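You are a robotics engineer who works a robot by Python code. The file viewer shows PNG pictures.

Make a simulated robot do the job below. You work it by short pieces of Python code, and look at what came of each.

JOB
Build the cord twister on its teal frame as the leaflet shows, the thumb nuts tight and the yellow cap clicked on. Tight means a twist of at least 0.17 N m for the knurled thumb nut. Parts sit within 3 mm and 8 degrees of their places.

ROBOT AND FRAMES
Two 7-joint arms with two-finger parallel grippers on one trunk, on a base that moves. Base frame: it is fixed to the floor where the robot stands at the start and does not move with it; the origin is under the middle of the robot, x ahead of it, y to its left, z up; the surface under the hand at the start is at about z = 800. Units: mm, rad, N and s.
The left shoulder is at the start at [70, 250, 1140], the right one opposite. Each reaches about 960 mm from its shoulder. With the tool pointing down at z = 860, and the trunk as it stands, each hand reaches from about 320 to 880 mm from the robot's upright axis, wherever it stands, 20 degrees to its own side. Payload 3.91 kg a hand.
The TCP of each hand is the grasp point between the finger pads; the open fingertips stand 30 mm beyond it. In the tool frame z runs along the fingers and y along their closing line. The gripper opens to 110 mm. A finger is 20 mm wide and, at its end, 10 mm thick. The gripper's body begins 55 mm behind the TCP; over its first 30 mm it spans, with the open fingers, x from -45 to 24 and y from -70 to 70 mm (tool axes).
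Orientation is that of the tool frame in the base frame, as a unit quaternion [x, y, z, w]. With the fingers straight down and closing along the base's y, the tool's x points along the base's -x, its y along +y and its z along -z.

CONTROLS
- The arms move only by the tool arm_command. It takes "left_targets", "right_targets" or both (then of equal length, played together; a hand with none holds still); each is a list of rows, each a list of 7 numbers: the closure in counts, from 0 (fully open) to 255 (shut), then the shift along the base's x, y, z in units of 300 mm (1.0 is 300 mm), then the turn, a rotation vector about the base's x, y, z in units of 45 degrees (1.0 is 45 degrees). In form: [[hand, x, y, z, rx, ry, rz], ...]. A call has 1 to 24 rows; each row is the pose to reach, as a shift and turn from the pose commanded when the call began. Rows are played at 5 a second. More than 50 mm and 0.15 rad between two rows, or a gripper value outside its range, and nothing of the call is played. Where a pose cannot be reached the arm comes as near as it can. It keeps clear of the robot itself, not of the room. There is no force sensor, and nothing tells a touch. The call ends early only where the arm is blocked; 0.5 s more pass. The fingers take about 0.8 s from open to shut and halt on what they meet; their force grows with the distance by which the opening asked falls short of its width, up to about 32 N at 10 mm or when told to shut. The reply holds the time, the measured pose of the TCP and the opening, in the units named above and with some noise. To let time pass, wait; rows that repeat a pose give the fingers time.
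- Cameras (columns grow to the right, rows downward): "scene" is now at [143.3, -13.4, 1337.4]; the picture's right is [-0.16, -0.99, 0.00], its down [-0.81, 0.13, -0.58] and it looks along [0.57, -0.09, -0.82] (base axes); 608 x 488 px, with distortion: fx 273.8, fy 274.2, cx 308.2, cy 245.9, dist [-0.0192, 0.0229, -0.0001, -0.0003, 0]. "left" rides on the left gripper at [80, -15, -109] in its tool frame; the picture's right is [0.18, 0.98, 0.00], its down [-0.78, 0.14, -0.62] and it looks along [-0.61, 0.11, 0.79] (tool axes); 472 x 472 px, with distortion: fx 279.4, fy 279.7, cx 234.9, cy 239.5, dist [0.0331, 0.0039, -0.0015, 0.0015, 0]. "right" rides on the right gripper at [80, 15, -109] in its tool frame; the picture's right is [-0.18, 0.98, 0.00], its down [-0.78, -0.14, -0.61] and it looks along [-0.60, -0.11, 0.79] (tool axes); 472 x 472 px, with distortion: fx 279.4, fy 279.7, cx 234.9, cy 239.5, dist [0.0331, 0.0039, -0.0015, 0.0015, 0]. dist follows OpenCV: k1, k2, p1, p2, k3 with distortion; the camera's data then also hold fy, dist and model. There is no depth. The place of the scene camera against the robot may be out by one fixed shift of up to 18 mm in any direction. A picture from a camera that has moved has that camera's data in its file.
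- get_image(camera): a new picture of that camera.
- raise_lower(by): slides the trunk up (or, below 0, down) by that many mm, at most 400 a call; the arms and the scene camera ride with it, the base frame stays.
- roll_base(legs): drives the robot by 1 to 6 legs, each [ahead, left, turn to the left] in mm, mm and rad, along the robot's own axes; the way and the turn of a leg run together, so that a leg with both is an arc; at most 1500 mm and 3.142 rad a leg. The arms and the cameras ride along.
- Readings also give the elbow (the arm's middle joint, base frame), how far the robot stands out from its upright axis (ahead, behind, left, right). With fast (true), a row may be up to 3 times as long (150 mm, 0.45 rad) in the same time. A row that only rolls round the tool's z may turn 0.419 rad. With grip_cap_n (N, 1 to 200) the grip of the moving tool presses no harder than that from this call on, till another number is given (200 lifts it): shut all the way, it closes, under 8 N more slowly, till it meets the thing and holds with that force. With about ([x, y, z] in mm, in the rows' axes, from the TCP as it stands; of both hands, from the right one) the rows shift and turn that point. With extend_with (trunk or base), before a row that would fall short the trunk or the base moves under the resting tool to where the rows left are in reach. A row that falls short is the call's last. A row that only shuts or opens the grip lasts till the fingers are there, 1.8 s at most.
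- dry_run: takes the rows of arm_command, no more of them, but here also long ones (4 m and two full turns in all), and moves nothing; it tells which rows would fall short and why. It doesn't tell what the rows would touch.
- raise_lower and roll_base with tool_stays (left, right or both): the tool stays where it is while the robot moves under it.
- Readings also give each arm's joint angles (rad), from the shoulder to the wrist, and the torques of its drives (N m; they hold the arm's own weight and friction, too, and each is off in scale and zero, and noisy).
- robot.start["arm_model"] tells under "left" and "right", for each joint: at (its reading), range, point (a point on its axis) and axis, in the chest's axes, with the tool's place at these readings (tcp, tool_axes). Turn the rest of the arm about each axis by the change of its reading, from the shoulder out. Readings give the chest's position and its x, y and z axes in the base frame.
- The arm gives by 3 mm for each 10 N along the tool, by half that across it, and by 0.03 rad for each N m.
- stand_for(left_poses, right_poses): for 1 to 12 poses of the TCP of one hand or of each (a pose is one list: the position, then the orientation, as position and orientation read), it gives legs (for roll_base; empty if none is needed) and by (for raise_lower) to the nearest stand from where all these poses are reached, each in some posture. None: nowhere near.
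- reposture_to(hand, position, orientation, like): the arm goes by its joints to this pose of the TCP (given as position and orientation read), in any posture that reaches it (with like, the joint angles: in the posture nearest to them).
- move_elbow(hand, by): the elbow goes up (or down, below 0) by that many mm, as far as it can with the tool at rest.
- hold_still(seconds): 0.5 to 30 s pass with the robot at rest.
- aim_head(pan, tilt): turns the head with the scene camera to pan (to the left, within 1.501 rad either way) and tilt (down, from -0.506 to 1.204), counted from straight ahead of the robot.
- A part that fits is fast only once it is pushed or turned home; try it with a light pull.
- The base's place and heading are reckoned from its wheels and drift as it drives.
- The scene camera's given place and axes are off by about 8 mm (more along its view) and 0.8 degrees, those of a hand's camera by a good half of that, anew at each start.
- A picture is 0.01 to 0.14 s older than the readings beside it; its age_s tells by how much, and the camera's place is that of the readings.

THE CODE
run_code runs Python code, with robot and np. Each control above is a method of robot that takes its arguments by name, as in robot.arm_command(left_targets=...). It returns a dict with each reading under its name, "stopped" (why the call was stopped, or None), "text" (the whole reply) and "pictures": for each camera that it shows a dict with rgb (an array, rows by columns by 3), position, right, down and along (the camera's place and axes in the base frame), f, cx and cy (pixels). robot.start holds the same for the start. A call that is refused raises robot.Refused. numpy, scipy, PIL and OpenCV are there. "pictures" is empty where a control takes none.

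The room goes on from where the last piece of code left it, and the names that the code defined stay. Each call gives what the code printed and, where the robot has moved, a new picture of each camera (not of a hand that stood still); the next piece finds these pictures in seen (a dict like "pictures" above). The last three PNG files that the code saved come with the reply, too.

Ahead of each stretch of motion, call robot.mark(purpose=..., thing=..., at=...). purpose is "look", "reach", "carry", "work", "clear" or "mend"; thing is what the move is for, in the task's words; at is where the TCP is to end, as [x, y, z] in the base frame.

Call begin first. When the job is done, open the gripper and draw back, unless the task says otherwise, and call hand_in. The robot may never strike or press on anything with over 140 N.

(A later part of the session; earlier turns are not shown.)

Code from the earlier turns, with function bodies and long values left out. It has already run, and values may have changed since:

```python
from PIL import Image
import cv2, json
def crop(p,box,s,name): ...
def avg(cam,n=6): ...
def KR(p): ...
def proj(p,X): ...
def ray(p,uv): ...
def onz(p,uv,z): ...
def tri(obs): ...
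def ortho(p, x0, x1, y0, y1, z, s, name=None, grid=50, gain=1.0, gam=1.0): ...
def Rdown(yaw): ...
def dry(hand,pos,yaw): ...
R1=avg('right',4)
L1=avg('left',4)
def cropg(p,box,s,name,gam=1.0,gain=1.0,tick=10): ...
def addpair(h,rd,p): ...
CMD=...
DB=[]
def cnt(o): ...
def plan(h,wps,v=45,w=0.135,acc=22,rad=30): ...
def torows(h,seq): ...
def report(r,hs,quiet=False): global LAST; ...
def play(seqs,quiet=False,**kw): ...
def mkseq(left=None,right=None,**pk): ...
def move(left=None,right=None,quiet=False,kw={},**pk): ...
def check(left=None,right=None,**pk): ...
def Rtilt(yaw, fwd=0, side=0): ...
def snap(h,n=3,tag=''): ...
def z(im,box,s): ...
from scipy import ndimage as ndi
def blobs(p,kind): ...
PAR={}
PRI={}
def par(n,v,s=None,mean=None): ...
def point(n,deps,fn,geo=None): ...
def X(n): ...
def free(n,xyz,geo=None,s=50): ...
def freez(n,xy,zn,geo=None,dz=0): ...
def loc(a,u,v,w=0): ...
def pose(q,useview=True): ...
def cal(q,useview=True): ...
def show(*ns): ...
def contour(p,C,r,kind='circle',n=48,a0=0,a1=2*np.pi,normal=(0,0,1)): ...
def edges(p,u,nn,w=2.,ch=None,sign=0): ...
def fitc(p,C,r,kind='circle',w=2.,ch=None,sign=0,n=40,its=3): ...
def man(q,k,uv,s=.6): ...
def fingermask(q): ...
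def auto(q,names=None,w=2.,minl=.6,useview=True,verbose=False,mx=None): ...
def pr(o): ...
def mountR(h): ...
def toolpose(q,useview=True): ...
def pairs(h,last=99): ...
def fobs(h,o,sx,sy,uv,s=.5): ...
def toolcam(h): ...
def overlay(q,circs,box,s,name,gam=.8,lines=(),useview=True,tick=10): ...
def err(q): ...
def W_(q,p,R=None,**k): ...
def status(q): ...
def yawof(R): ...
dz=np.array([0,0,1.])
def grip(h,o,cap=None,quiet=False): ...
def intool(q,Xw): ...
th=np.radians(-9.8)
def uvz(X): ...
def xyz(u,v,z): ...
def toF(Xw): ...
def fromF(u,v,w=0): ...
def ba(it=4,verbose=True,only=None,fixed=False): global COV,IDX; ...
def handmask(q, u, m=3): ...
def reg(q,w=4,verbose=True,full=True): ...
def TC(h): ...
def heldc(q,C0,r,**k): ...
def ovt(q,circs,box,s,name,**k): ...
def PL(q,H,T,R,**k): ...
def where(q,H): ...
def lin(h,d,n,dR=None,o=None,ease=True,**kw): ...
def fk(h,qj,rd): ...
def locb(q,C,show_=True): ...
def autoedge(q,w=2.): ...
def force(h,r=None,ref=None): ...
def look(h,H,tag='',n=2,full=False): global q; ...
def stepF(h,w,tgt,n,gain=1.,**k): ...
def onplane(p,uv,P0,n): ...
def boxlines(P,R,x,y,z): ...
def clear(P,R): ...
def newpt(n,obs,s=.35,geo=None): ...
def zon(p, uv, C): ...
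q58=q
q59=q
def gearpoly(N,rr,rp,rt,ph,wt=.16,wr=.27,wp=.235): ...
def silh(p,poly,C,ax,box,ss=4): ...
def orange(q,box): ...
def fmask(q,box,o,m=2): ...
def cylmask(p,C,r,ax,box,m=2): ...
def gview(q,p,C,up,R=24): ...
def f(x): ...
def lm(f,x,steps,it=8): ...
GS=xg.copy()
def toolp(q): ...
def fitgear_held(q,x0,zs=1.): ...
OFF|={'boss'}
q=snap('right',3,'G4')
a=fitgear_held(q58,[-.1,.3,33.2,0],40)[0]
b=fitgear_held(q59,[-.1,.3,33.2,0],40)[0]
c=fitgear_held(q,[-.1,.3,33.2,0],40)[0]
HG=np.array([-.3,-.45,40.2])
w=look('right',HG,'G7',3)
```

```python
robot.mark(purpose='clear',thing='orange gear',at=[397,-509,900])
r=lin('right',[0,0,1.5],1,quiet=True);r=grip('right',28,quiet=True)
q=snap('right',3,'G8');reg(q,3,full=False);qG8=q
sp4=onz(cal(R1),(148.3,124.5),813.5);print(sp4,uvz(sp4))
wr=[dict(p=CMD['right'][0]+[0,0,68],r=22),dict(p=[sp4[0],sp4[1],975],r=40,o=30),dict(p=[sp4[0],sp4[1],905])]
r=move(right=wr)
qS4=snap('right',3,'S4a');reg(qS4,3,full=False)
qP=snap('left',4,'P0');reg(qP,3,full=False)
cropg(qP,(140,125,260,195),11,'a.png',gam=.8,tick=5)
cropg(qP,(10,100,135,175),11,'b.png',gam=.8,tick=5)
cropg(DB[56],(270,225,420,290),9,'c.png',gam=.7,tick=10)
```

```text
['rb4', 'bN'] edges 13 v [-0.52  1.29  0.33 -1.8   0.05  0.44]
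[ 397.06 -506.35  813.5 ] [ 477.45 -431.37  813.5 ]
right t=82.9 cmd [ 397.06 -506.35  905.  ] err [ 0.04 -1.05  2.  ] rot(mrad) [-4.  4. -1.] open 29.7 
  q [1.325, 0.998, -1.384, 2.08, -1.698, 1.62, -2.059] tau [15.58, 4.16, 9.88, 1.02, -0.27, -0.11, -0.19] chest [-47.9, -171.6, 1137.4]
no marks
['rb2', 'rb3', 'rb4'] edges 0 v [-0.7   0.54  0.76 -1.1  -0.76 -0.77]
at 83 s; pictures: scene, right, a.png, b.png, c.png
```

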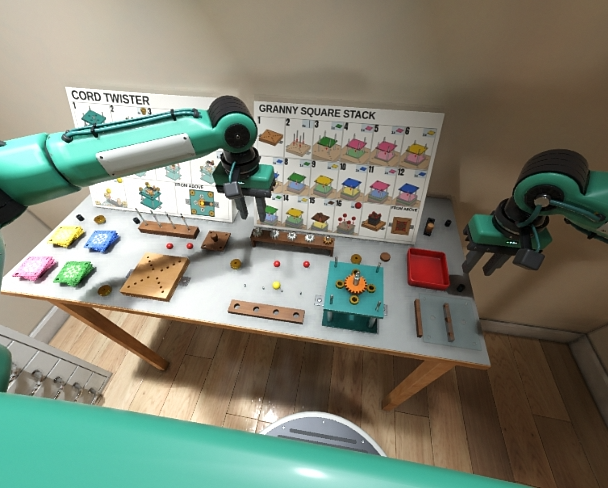

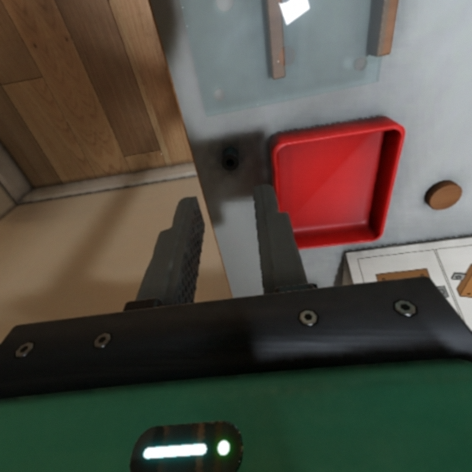

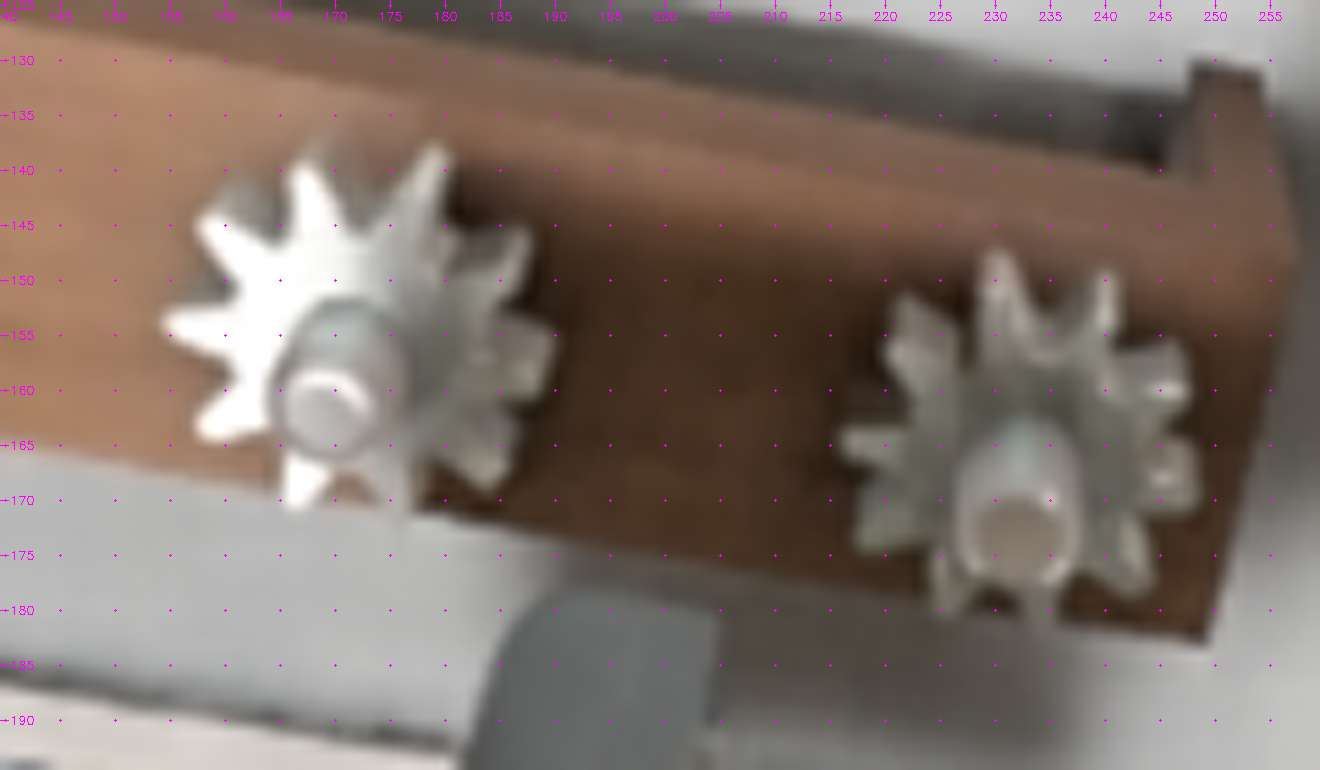

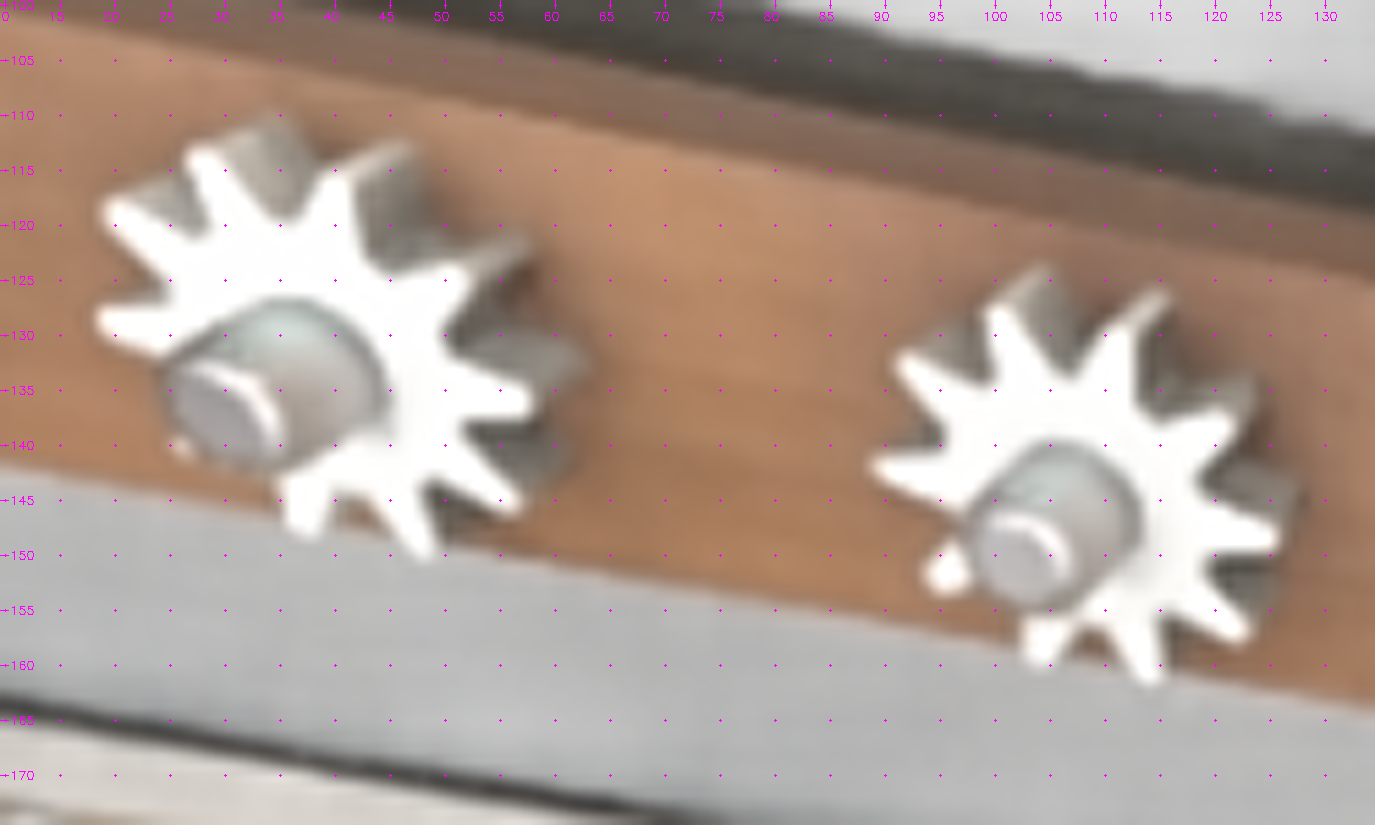

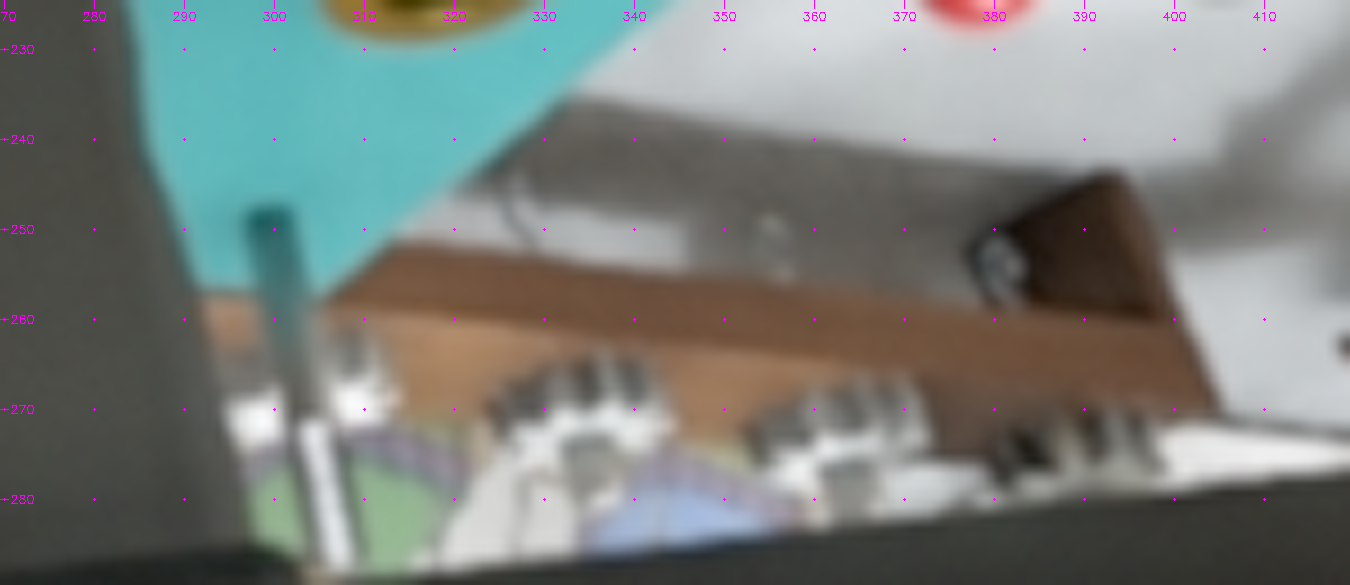

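```python
p=cal(qP);pL1=cal(L1);p15=cal(DB[15]);p62=cal(DB[62])
tips={3:[(18.3,128.3),(19,118),(27,113),(40.5,115.3),(52.2,124),(58.2,136),(57,146),(48.7,150.3),(37.3,148.5)],
      2:[(88.8,141.7),(91,132),(99.7,127.3),(112,129.3),(122,137.7),(125.8,148.7),(123,157.8),(114.3,161.8),(104,160)],
      1:[(154.3,153.8),(157.7,144.3),(166.7,139.3),(158,164),(166.3,170.7),(184.5,169),(189,159.5)]}
for z_ in (838,839,840):
    for k,t in tips.items():
        P=onz(p,t,z_)[:,:2];A=np.c_[2*P,np.ones(len(P))];s=np.linalg.lstsq(A,(P**2).sum(1),rcond=None)[0];c=s[:2];rr=np.sqrt(s[2]+c@c)
        ang=np.arctan2(*(P-c).T[::-1])-th;ph=np.degrees(np.angle(np.exp(10j*ang).mean()))/10
        print(z_,k,c,uvz([*c,z_]),round(rr,2),'phase vs table',round(ph,1))
cropg(DB[62],(295,255,472,300),8,'a.png',gam=.8,tick=5)
cropg(DB[15],(300,250,460,300),8,'b.png',gam=.8,tick=5)
def fitgear(q,C0,ph0,verbose=True):
    p=cal(q);box,M,T=gview(q,p,C0,dz)
    for n in ('bF','bN','bL','bR'): M&=cylmask(p,X(n),8.5,-5*dz,box,1)|(silh(p,gearpoly(20,19,19,19,0),C0,-7*dz,box)>.5)
    def f(x): return ((silh(p,gearpoly(20,GS[6],20,GS[5],np.radians(x[2])+PAR['F'][3]),C0+[x[0],x[1],0],-GS[3]*dz,box)-T)*M).ravel()
    return lm(f,[0,0,ph0],.2)
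print(fitgear(qG8,fromF(0,0,13.2),0))
```

```text
838 3 [ 520.03 -178.69] [542.86 -87.57 838.  ] 12.44 phase vs table -18.0
838 2 [ 527.66 -134.56] [542.86 -42.78 838.  ] 12.39 phase vs table 17.7
838 1 [535.24 -90.32] [542.8   2.1 838. ] 12.47 phase vs table -17.7
839 3 [ 519.71 -178.02] [542.42 -86.96 839.  ] 12.38 phase vs table -18.0
839 2 [ 527.3 -134.1] [542.43 -42.4  839.  ] 12.33 phase vs table 17.7
839 1 [534.84 -90.1 ] [542.37   2.25 839.  ] 12.4 phase vs table -17.7
840 3 [ 519.39 -177.35] [541.99 -86.35 840.  ] 12.31 phase vs table -18.0
840 2 [ 526.94 -133.65] [542.   -42.01 840.  ] 12.26 phase vs table 17.7
840 1 [534.44 -89.87] [541.94   2.41 840.  ] 12.34 phase vs table -17.7
(array([ 1.03, -1.24, -2.52]), np.float32(75.45123))
at 83 s; pictures: a.png, b.png
```

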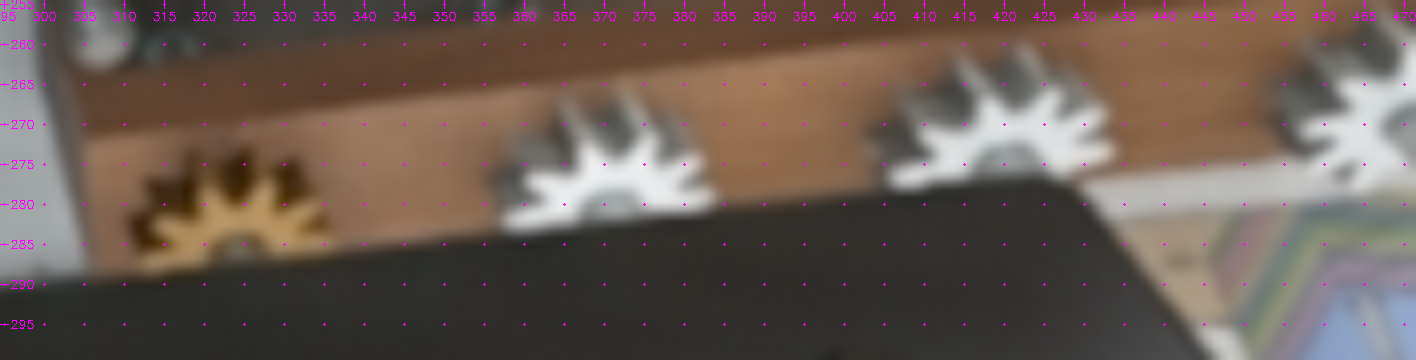

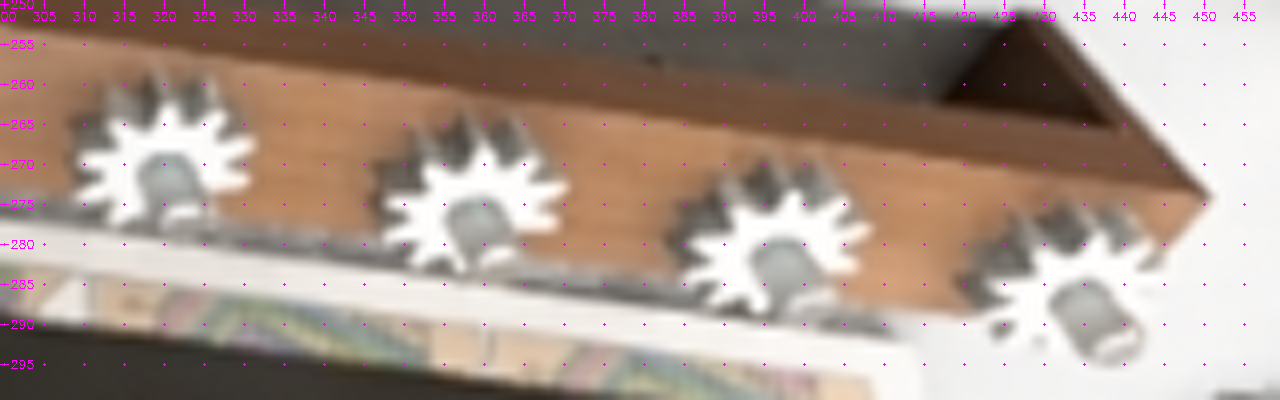

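```python
cs={3:(520.03,-178.69),2:(527.66,-134.56),1:(535.24,-90.32)}
for k,b in ((3,(320,270)),(2,(358.5,275.2)),(1,(396.7,280.8))):
    print(tri([(p,proj(p,[*cs[k],838])),(p15,b)]))
print('stub top',tri([(p,(232.2,173)),(p15,(438.5,292))]))
ZP=841.
PIN=[xyz(541.5,46.6-44.1*k,ZP) for k in range(4)];print(PIN)
print([zon(p,a,PIN[k]) for k,a in ((0,(232.2,173)),(1,(169.5,162.3)),(2,(102,150.2)),(3,(29.5,137.3)))])
eL=np.array([-1.3,.5,.8])
robot.mark(purpose='reach',thing='pinion',at=(PIN[0]+[0,0,33]).round().tolist())
r=move(left=[dict(p=PIN[0]+[0,0,50]-eL,o=24,r=0),dict(p=PIN[0]+[0,0,33.5]-eL,v=8,o=22)])
q=snap('left',3,'P0b');reg(q,3);status(q)
overlay(q,[(PIN[0],12),(PIN[0],4),(PIN[0]+10*dz,4)],(190,165,275,240),11,'a.png',gam=.7,tick=5)
```

```text
(array([ 517.35, -173.38,  845.56]), [[0.2, -0.4], [-0.1, 0.2]])
(array([ 524.69, -130.98,  845.5 ]), [[0.2, -0.4], [-0.1, 0.2]])
(array([531.92, -88.41, 846.03]), [[0.1, -0.2], [-0.1, 0.1]])
stub top (array([539.81, -46.05, 854.4 ]), [[0.2, -0.4], [-0.2, 0.2]])
[array([541.53, -46.25, 841.  ]), array([534.02, -89.7 , 841.  ]), array([ 526.52, -133.16,  841.  ]), array([ 519.01, -176.62,  841.  ])]
[(np.float64(851.2), np.float64(0.1)), (np.float64(851.1), np.float64(0.3)), (np.float64(851.2), np.float64(0.3)), (np.float64(851.6), np.float64(0.2))]
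left t=84.4 cmd [542.83 -46.75 873.7 ] err [-3.03 -1.15  5.  ] rot(mrad) [2. 2. 1.] open 22.0 
  q [1.382, 0.798, -1.503, 1.836, 1.426, -1.543, 1.019] tau [21.04, 0.98, 9.62, 0.0, -0.45, 0.19, -0.09] chest [-49.1, -171.7, 1136.3]
BA obs 865 rms 0.236 big []
['rb3'] edges 0 v [-0.62  0.44  0.11 -0.45 -0.51 -0.49]
id 68 TCP [541.12 -47.32 876.9 ] z-axis [   -2.2     2.5 -1000. ] yaw -9.99 | err [-1.71 -0.57  3.2 ] [ 2.5  2.2 -1.7] rd-err [-1.32 -0.58  1.8 ]
at 84 s; pictures: scene, left, a.png
```

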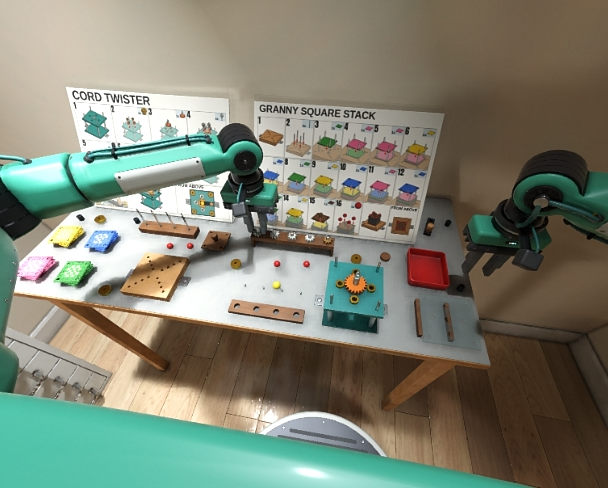

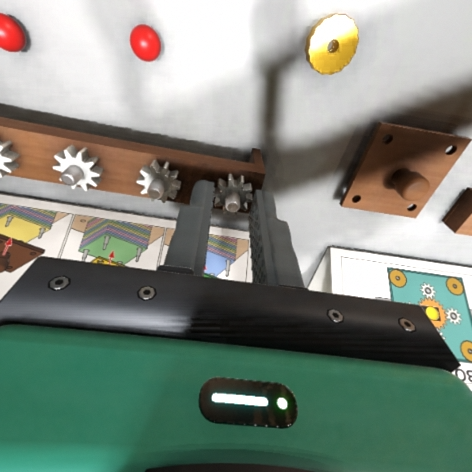

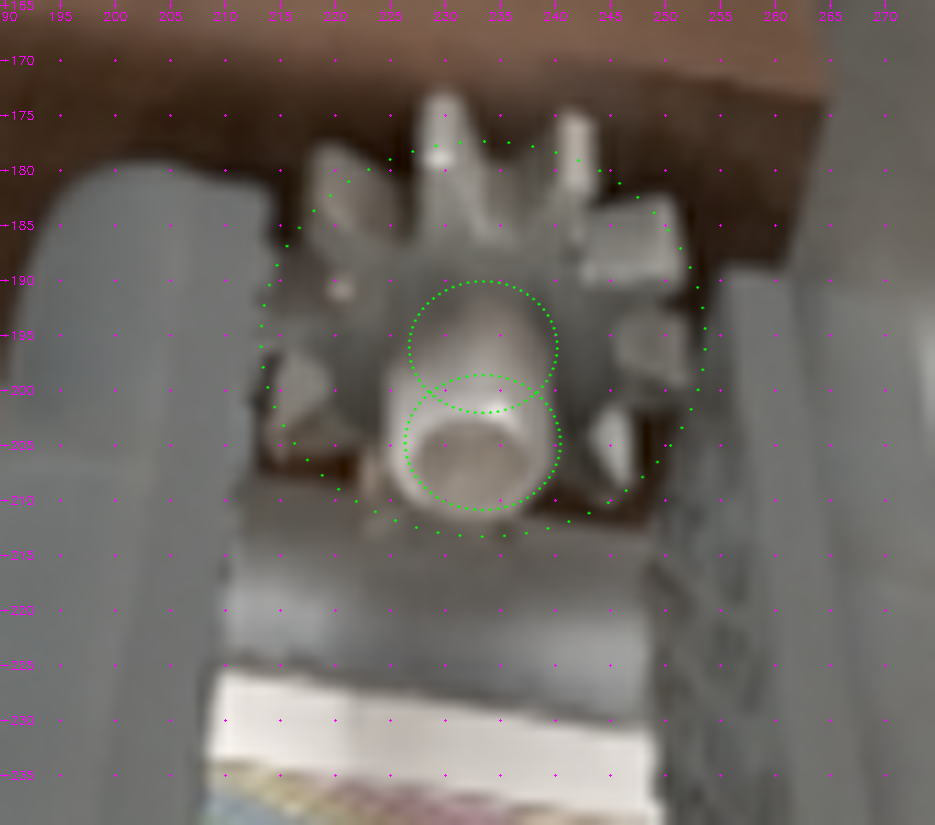

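```python
ZP=845.7
PIN=[xyz(539.35,46.3-43.05*k,ZP) for k in range(4)];print(PIN)
r=lin('left',[-1.5,0.5,4.2],2,o=17,quiet=True)
q=snap('left',3,'P0c');reg(q,3,full=False);status(q);print(intool(q,PIN[0]))
r=grip('left',0)
q=snap('left',4,'P0g');reg(q,3,full=False);status(q);print(intool(q,PIN[0]))
circ=[(PIN[0],12),(PIN[0]-7*dz,12),(PIN[0]+9*dz,3)]
Image.fromarray(np.hstack([overlay(a,circ,(200,160,265,230),11,None,gam=.6,tick=5) for a in (DB[-2],q)])).save('a.png')
```

```text
[array([539.36, -46.18, 845.7 ]), array([532.03, -88.6 , 845.7 ]), array([ 524.71, -131.02,  845.7 ]), array([ 517.38, -173.44,  845.7 ])]
['rb3'] edges 0 v [-0.14  0.59  0.35 -0.72 -0.03 -0.25]
id 69 TCP [539.73 -46.26 877.09] z-axis [   -3.6     2.3 -1000. ] yaw -9.99 | err [-1.6  -0.02 -0.81] [ 2.3  3.6 -1.7] rd-err [-1.43 -0.64  1.51]
[ 0.26 -0.03 31.39]
left t=85.7 cmd [541.33 -46.25 877.9 ] err [-3.23 -0.25  1.  ] rot(mrad) [1. 6. 1.] open 6.6 
  q [1.382, 0.806, -1.499, 1.845, 1.431, -1.543, 1.019] tau [24.4, 1.74, 12.03, 0.5, -0.29, -0.42, -0.04] chest [-47.7, -171.7, 1137.5]
['rb3'] edges 0 v [-0.13 -0.21 -0.18  0.3  -0.17 -0.02]
id 70 TCP [539.38 -45.64 879.08] z-axis [   -5.4    -0.4 -1000. ] yaw -10.06 | err [-1.95  0.61  1.18] [-0.4  5.4 -2.8] rd-err [-1.28 -0.86 -0.18]
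[-0.25 -0.49 33.38]
at 86 s; pictures: scene, left, a.png
```

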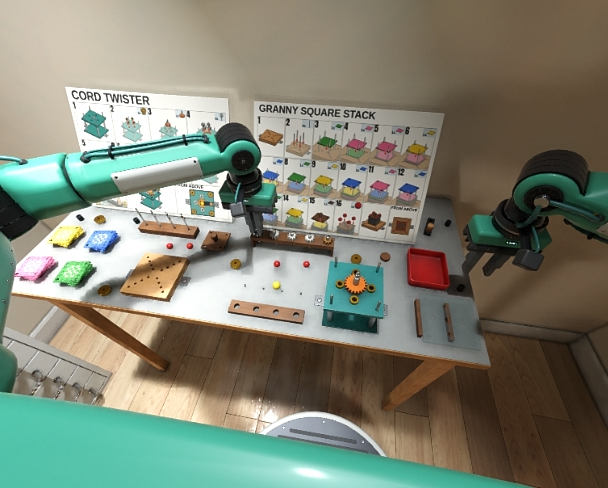

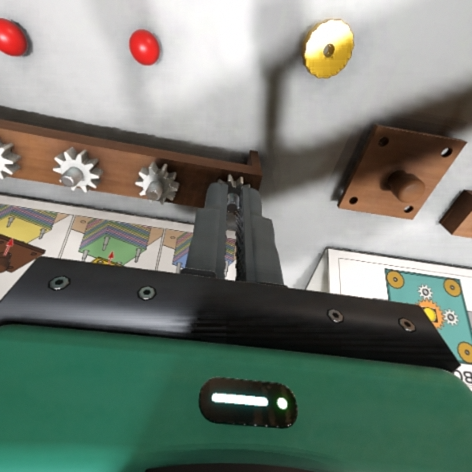

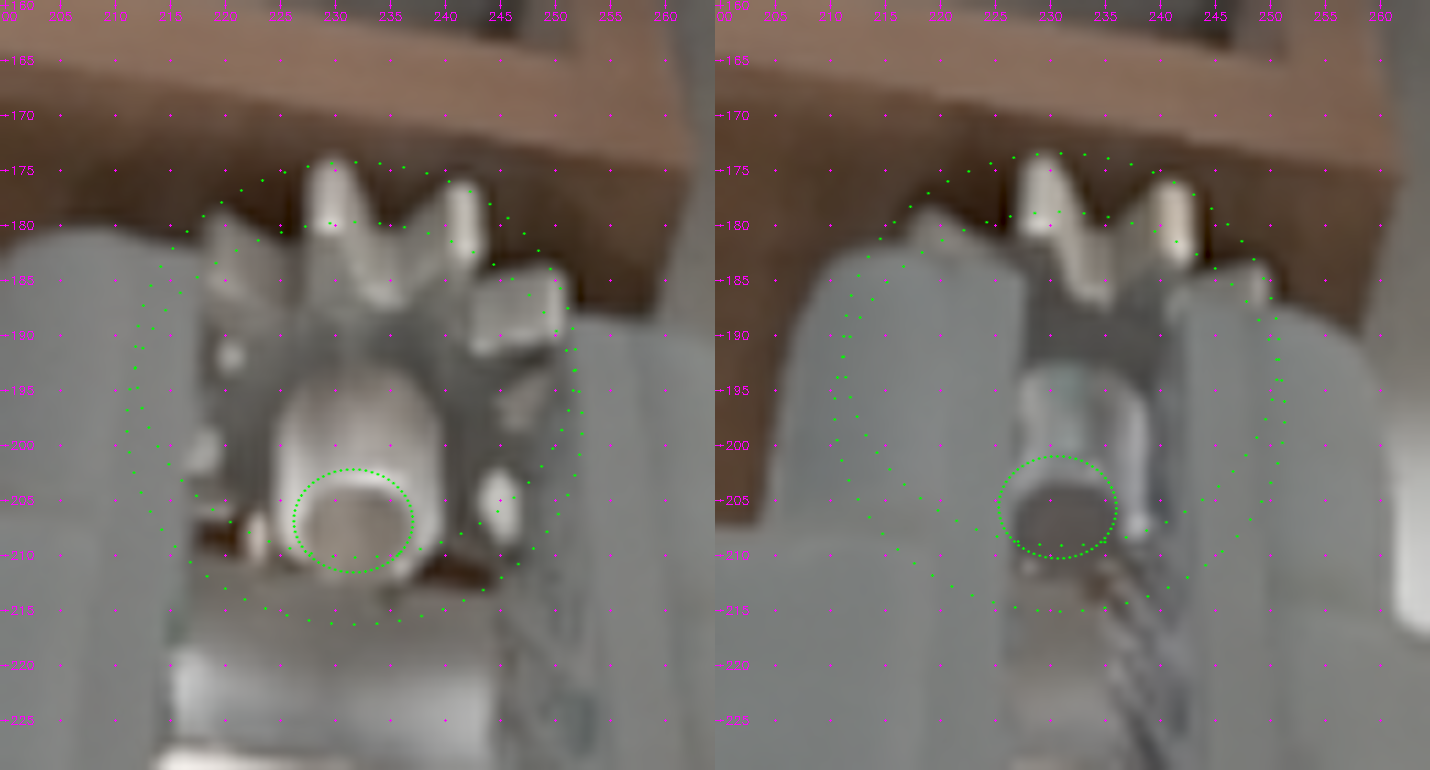

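```python
VS=[.75,.75,.75,.0014,.0014,.0014]
for k in PRI:
    if k[0]=='v' and k[1:].isdigit() and not DB[int(k[1:])].get('tool'): PRI[k]=(PRI[k][0],np.array(VS))
ba(2)
tp=toolp(q);u,x,inl=fitc(tp,[-.5,0,22.4],2.7,w=2.5);print(u,x,inl,onz(tp,u,22.4))
HP=np.array([-.6,.1,39.])
Rg=Rtilt(-9.9)
T=fromF(30,0,62)-Rg.apply(HP)-eL;print(T)
robot.mark(purpose='carry',thing='pinion',at=[393,-264,921])
wl=[dict(p=CMD['left'][0]+[0,0,45],v=15,r=0),dict(p=CMD['left'][0]+[0,0,135],r=45),dict(p=T+[0,0,32],R=Rg,r=18),dict(p=T+[0,0,10],r=0),dict(p=T,v=6)]
r=move(left=wl)
OFF|={'bF'}
q=snap('left',4,'P0d');reg(q,4);status(q);print(toF(where(q,HP)))
cropg(q,(180,90,300,230),8,'a.png',gam=.6,tick=10)
S5=snap('scene',3);cropg(S5,(325,235,395,305),14,'b.png',gam=.6,tick=5)
```

```text
BA obs 867 rms 0.231 big []
[231.61 207.76] [ 0.23 -0.43  0.41] 0.775 [-0.2   0.08 22.4 ]
[ 393.88 -264.52  976.32]
left t=89.6 cmd [ 393.88 -264.52  976.32] err [-2.58 -0.88 -0.62] rot(mrad) [3. 6. 1.] open 6.6 
  q [1.543, 0.291, -1.473, 1.941, 1.58, -1.663, 1.634] tau [25.21, 0.0, 12.17, -0.06, -0.01, -0.17, -0.07] chest [-48.7, -172.4, 1141.7]
BA obs 892 rms 0.233 big []
['rb3', 'rb4', 'yb', 'bN', 'bL', 'bR'] edges 19 v [ 0.26 -0.58 -0.74  1.46 -0.15 -0.41]
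id 71 TCP [ 391.89 -265.5   975.92] z-axis [   -5.8     0.6 -1000. ] yaw -9.98 | err [-1.99 -0.97 -0.39] [ 0.6  5.8 -1.4] rd-err [-0.59  0.1  -0.22]
[29.27 -1.57 60.94]
at 90 s; pictures: scene, left, a.png, b.png
```

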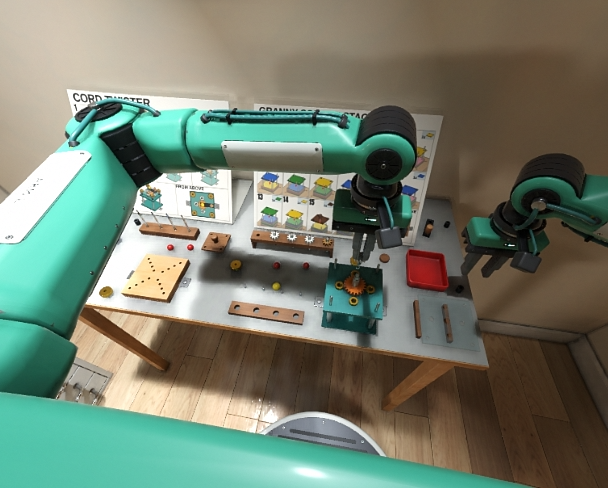

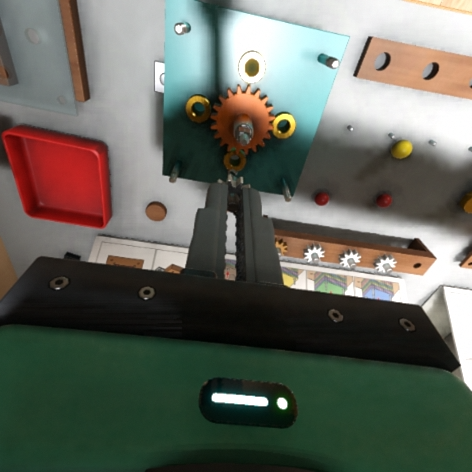

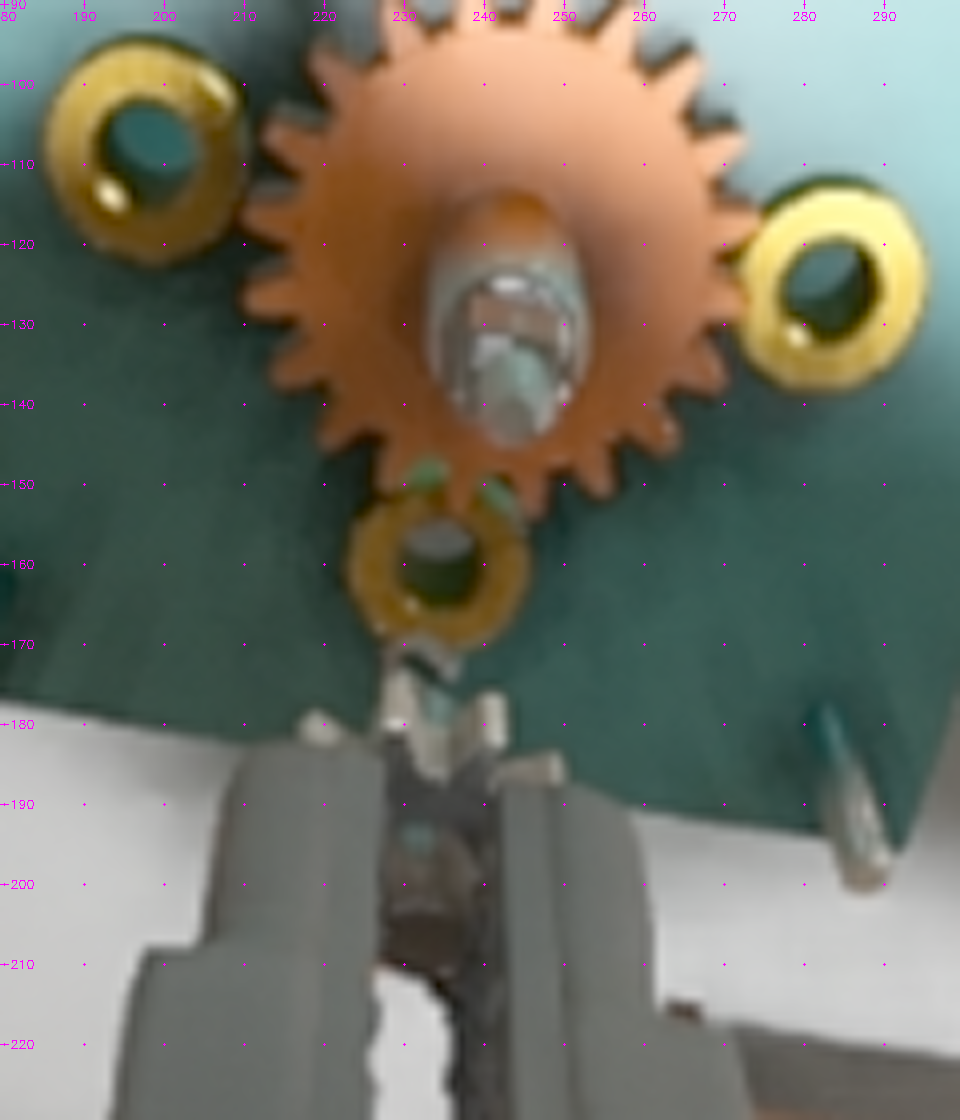

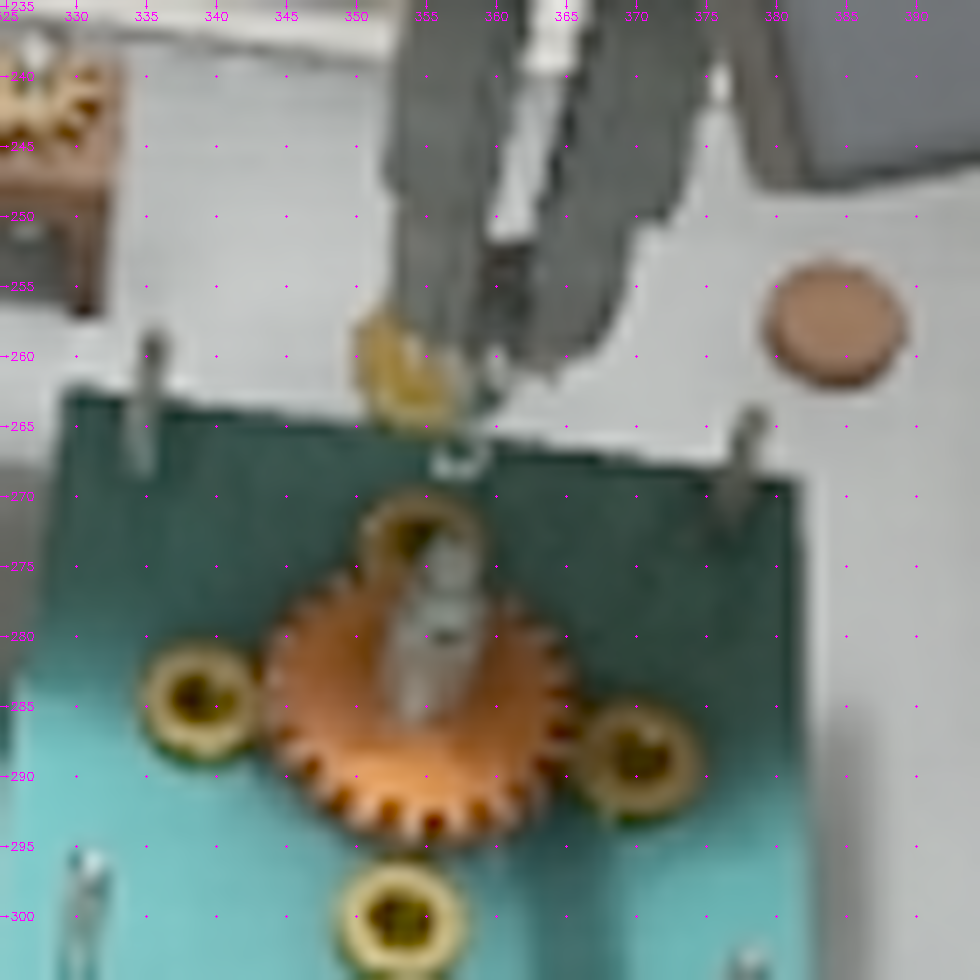

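```python
tp=toolp(q)
for z_ in (55,60,65,70,75): print(z_,proj(tp,[-.2,.1,z_]))
def polar(p,C,r0,r1,n=720):
    a=np.arange(n)*2*np.pi/n;rs=np.linspace(r0,r1,5)
    P=C+np.stack([rs[:,None]*np.cos(a+PAR['F'][3]),rs[:,None]*np.sin(a+PAR['F'][3]),np.zeros((5,n))],-1);U=proj(p,P)
    return a,np.stack([ndi.map_coordinates(p['f32'][...,c],[U[...,1],U[...,0]],order=1) for c in range(3)],-1).mean(0),U[2]
def sunphase(q,z=13.2,name=None):
    p=cal(q);a,v,U=polar(p,fromF(0,0,z),19.3,21.3);s=(v[:,0]-v[:,1]);ok=np.array([not handmask(q,u,2) for u in U])
    s=s-ndi.uniform_filter1d(s,36,mode='wrap');out=[]
    for k in range(8):
        m=ok&(np.abs(np.angle(np.exp(1j*(a-k*np.pi/4))))<np.pi/10+1e-6)
        c=(s*np.exp(20j*a))[m].sum()/72;out.append((k*45,round(float(np.degrees(np.angle(c))/20),1),int(abs(c)*10)/10,int(m.sum())))
    return out
print(sunphase(q))
def orthoF(q,z,c=(0,0),R=45,s=10,gam=.7,circs=(),polys=()):
    p=q if q.get('iscal') else cal(q);g=np.arange(R,-R,-1/s);VV_,UU=np.meshgrid(g+c[1],g+c[0])
    P=fromF(0,0,z)+UU[...,None]*(fromF(1,0)-fromF(0,0))+VV_[...,None]*(fromF(0,1)-fromF(0,0));uv=proj(p,P).astype(np.float32)
    im=cv2.remap(q['f32'],uv[...,0],uv[...,1],cv2.INTER_CUBIC);im=(255*(np.clip(im,0,255)/255)**gam).astype(np.uint8)
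    T=lambda u,v:(int(round((c[1]+R-v)*s*8)),int(round((c[0]+R-u)*s*8)))
    for u,v,rr in circs: cv2.circle(im,T(u,v),int(rr*s*8),(0,255,0),1,cv2.LINE_AA,3);cv2.circle(im,T(u,v),8,(0,255,0),1,cv2.LINE_AA,3)
    for pl in polys: cv2.polylines(im,[np.array([T(a[0],a[1]) for a in pl],np.int32)],True,(0,255,0),1,cv2.LINE_AA,3)
    return im
Image.fromarray(np.hstack([orthoF(q,13.2,R=42,s=9,polys=[gearpoly(20,17.5,20,22,0)]),orthoF(q,5.5,R=42,s=9,circs=[(a,b,rr) for a,b in ((30,0),(0,30),(-30,0),(0,-30)) for rr in (4.4,8.45)])])).save('a.png')
show('p_bF','p_bN','p_bL','p_bR');print([toF(X(n)) for n in ('bF','bN','bL','bR')])
```

```text
55 [232.14 181.31]
60 [232.2  177.89]
65 [232.26 174.6 ]
70 [232.32 171.45]
75 [232.38 168.42]
[(0, 0.7, 10.7, 73), (45, -0.1, 10.9, 73), (90, -0.4, 13.4, 73), (135, -0.4, 18.2, 73), (180, 0.4, 16.6, 73), (225, 0.7, 12.7, 73), (270, 1.8, 10.0, 73), (315, 1.6, 8.7, 73)]
p_bF [ 393.61 -263.91  881.5 ] +- [0.34 0.24 0.48]
p_bN [ 334.18 -253.84  881.86] +- [0.23 0.21 0.29]
p_bL [ 368.63 -229.87  881.57] +- [0.24 0.21 0.29]
p_bR [ 358.34 -289.15  881.23] +- [0.28 0.27 0.4 ]
[array([30.32,  0.21,  5.51]), array([-29.95,  -0.02,   5.87]), array([-0.1 , 29.48,  5.59]), array([ -0.13, -30.69,   5.25])]
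at 90 s; pictures: a.png
```

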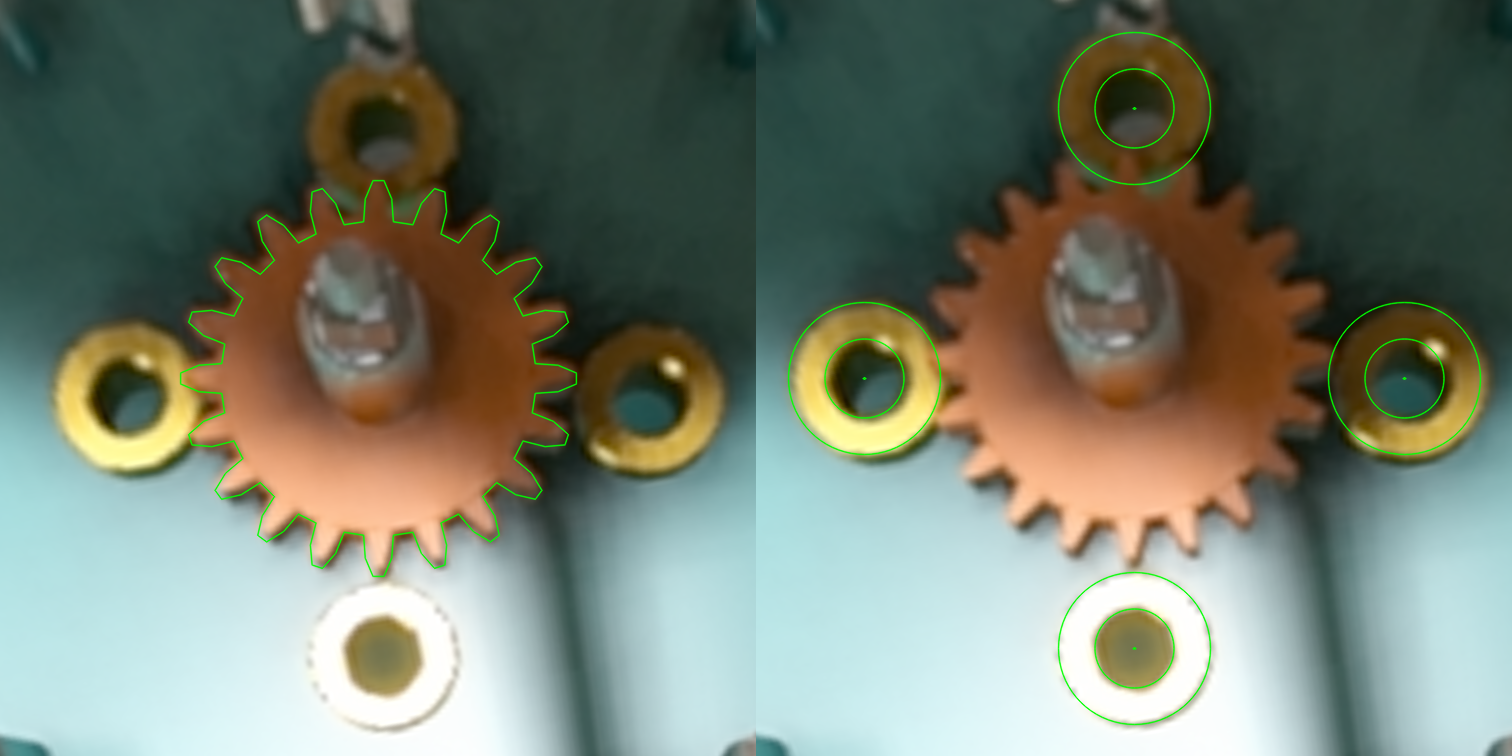

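```python
HP=np.array([-.3,.1,39.]);HK=HP+34.5*dz
bF=toF(X('bF'))
w=toF(where(q,HK));print(w)
stepF('left',w,[bF[0],bF[1],8.5],4,gain=.4);w=look('left',HK,'P0e')
overlay(q,[(X('bF'),4.4),(where(q,HK),3.5)],(205,145,265,205),12,'a.png',gam=.6,tick=5)
```

```text
[28.77 -1.58 26.44]
P0e id 73 in F [28.98  0.2  10.05] tilt [-6.  0.] yaw -10.0 err [-2.19  0.18  1.16] marks 23 open 6.6 tau [24.86, 0.25, 12.38, 0.4]
at 91 s; pictures: scene, left, a.png
```

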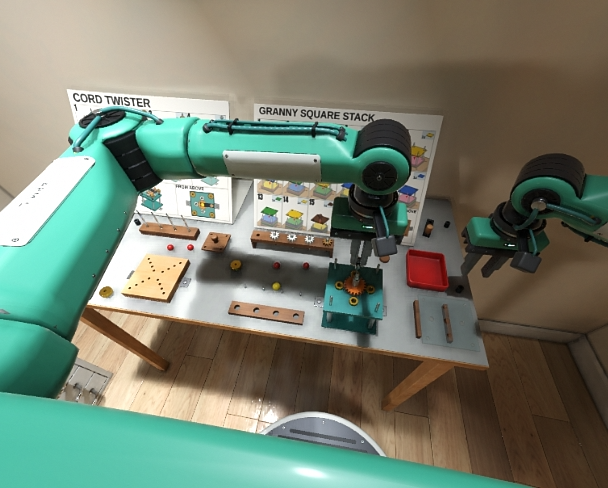

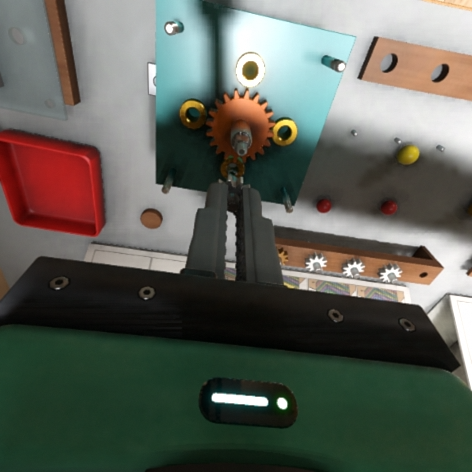

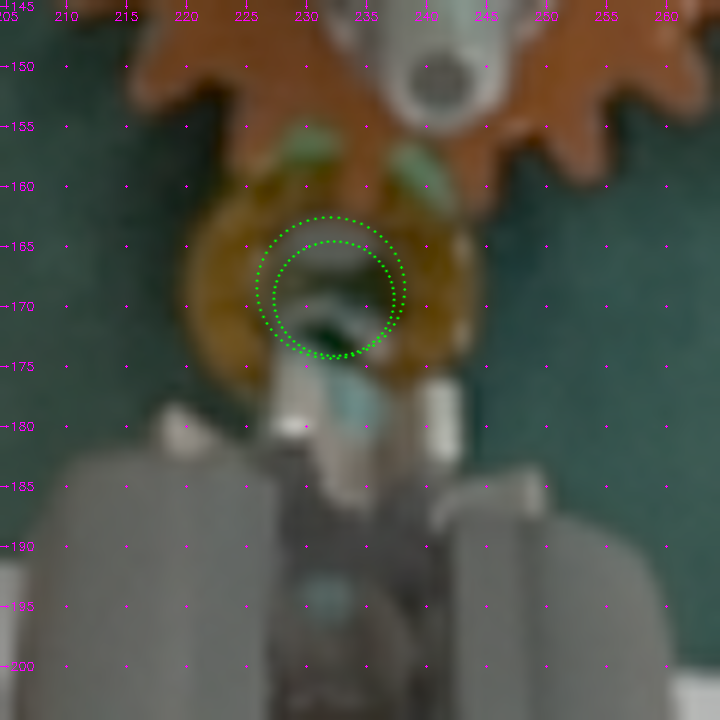

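```python
def feed(h,H,c,zs,gain=.7,tol=1.6,tag='',rate=3.):
    global w
    for z_ in zs:
        n=max(2,int(np.ceil(abs(w[2]-z_)/rate)))
        stepF(h,w,[c[0],c[1],z_],n,gain=gain);w=look(h,H,tag)
        if w[2]-z_>tol: print('held up by',round(w[2]-z_,1));return False
    return True
ok=feed('left',HK,bF,[0,-8,-19],tag='P0f')
cropg(q,(205,145,265,205),12,'a.png',gam=.6,tick=5)
```

```text
P0f id 74 in F [29.96  0.96 -0.45] tilt [-6.  1.] yaw -10.0 err [-2.    0.84  0.71] marks 25 open 6.6 tau [24.79, 0.21, 12.03, 0.36]
P0f id 75 in F [30.46 -0.19 -7.97] tilt [-5.  1.] yaw -9.9 err [-2.01  0.17  0.74] marks 26 open 6.6 tau [24.76, 0.2, 12.04, 0.7]
P0f id 76 in F [ 31.07   0.46 -18.85] tilt [-8.  2.] yaw -9.9 err [-0.97  0.4   0.9 ] marks 25 open 6.6 tau [24.74, 0.66, 12.0, -0.13]
at 94 s; pictures: scene, left, a.png
```

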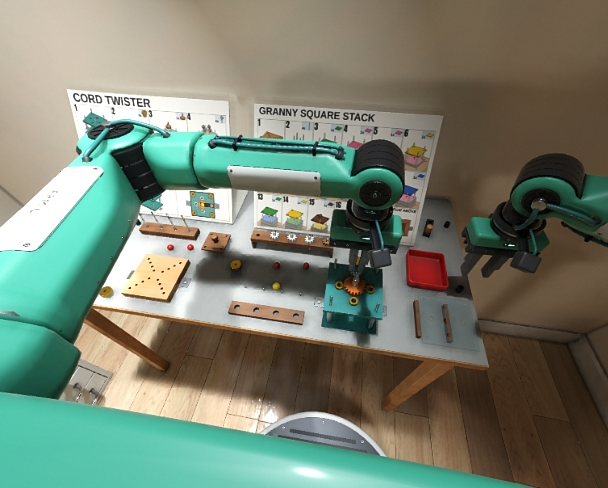

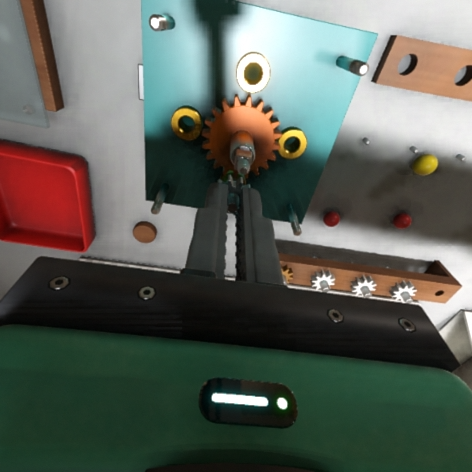

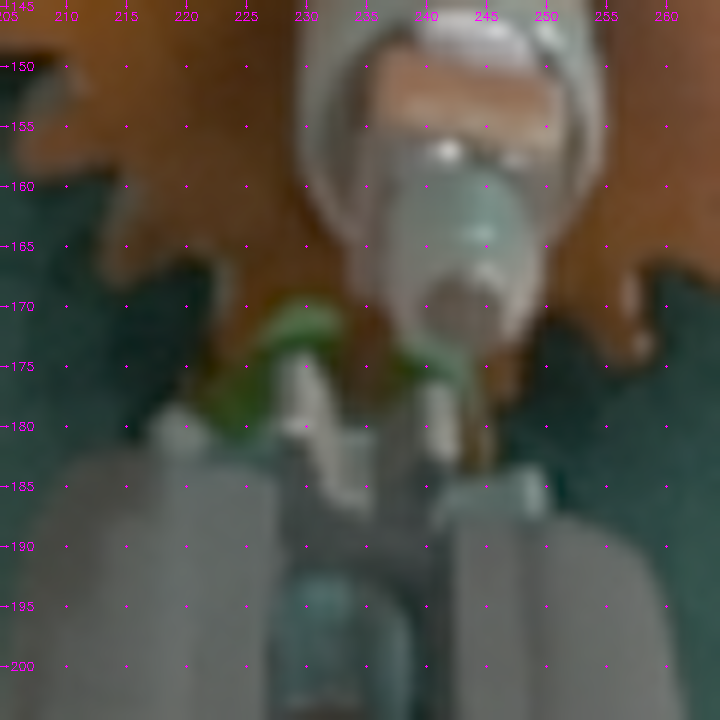

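```python
ok=feed('left',HK,bF,[-24,-29.5],gain=.5,tol=1.8,tag='P0g')
cropg(q,(205,145,265,205),12,'a.png',gam=.6,tick=5)
```

```text
P0g id 77 in F [ 31.13   0.42 -24.66] tilt [-4.  1.] yaw -9.9 err [-0.83  0.46  0.24] marks 23 open 6.6 tau [24.39, -0.26, 12.03, 0.86]
P0g id 78 in F [ 31.     0.38 -26.89] tilt [-4.  0.] yaw -9.9 err [-0.58  0.52  2.85] marks 24 open 6.6 tau [21.92, -0.63, 9.3, 0.61]
held up by 2.6
at 95 s; pictures: scene, left, a.png
```

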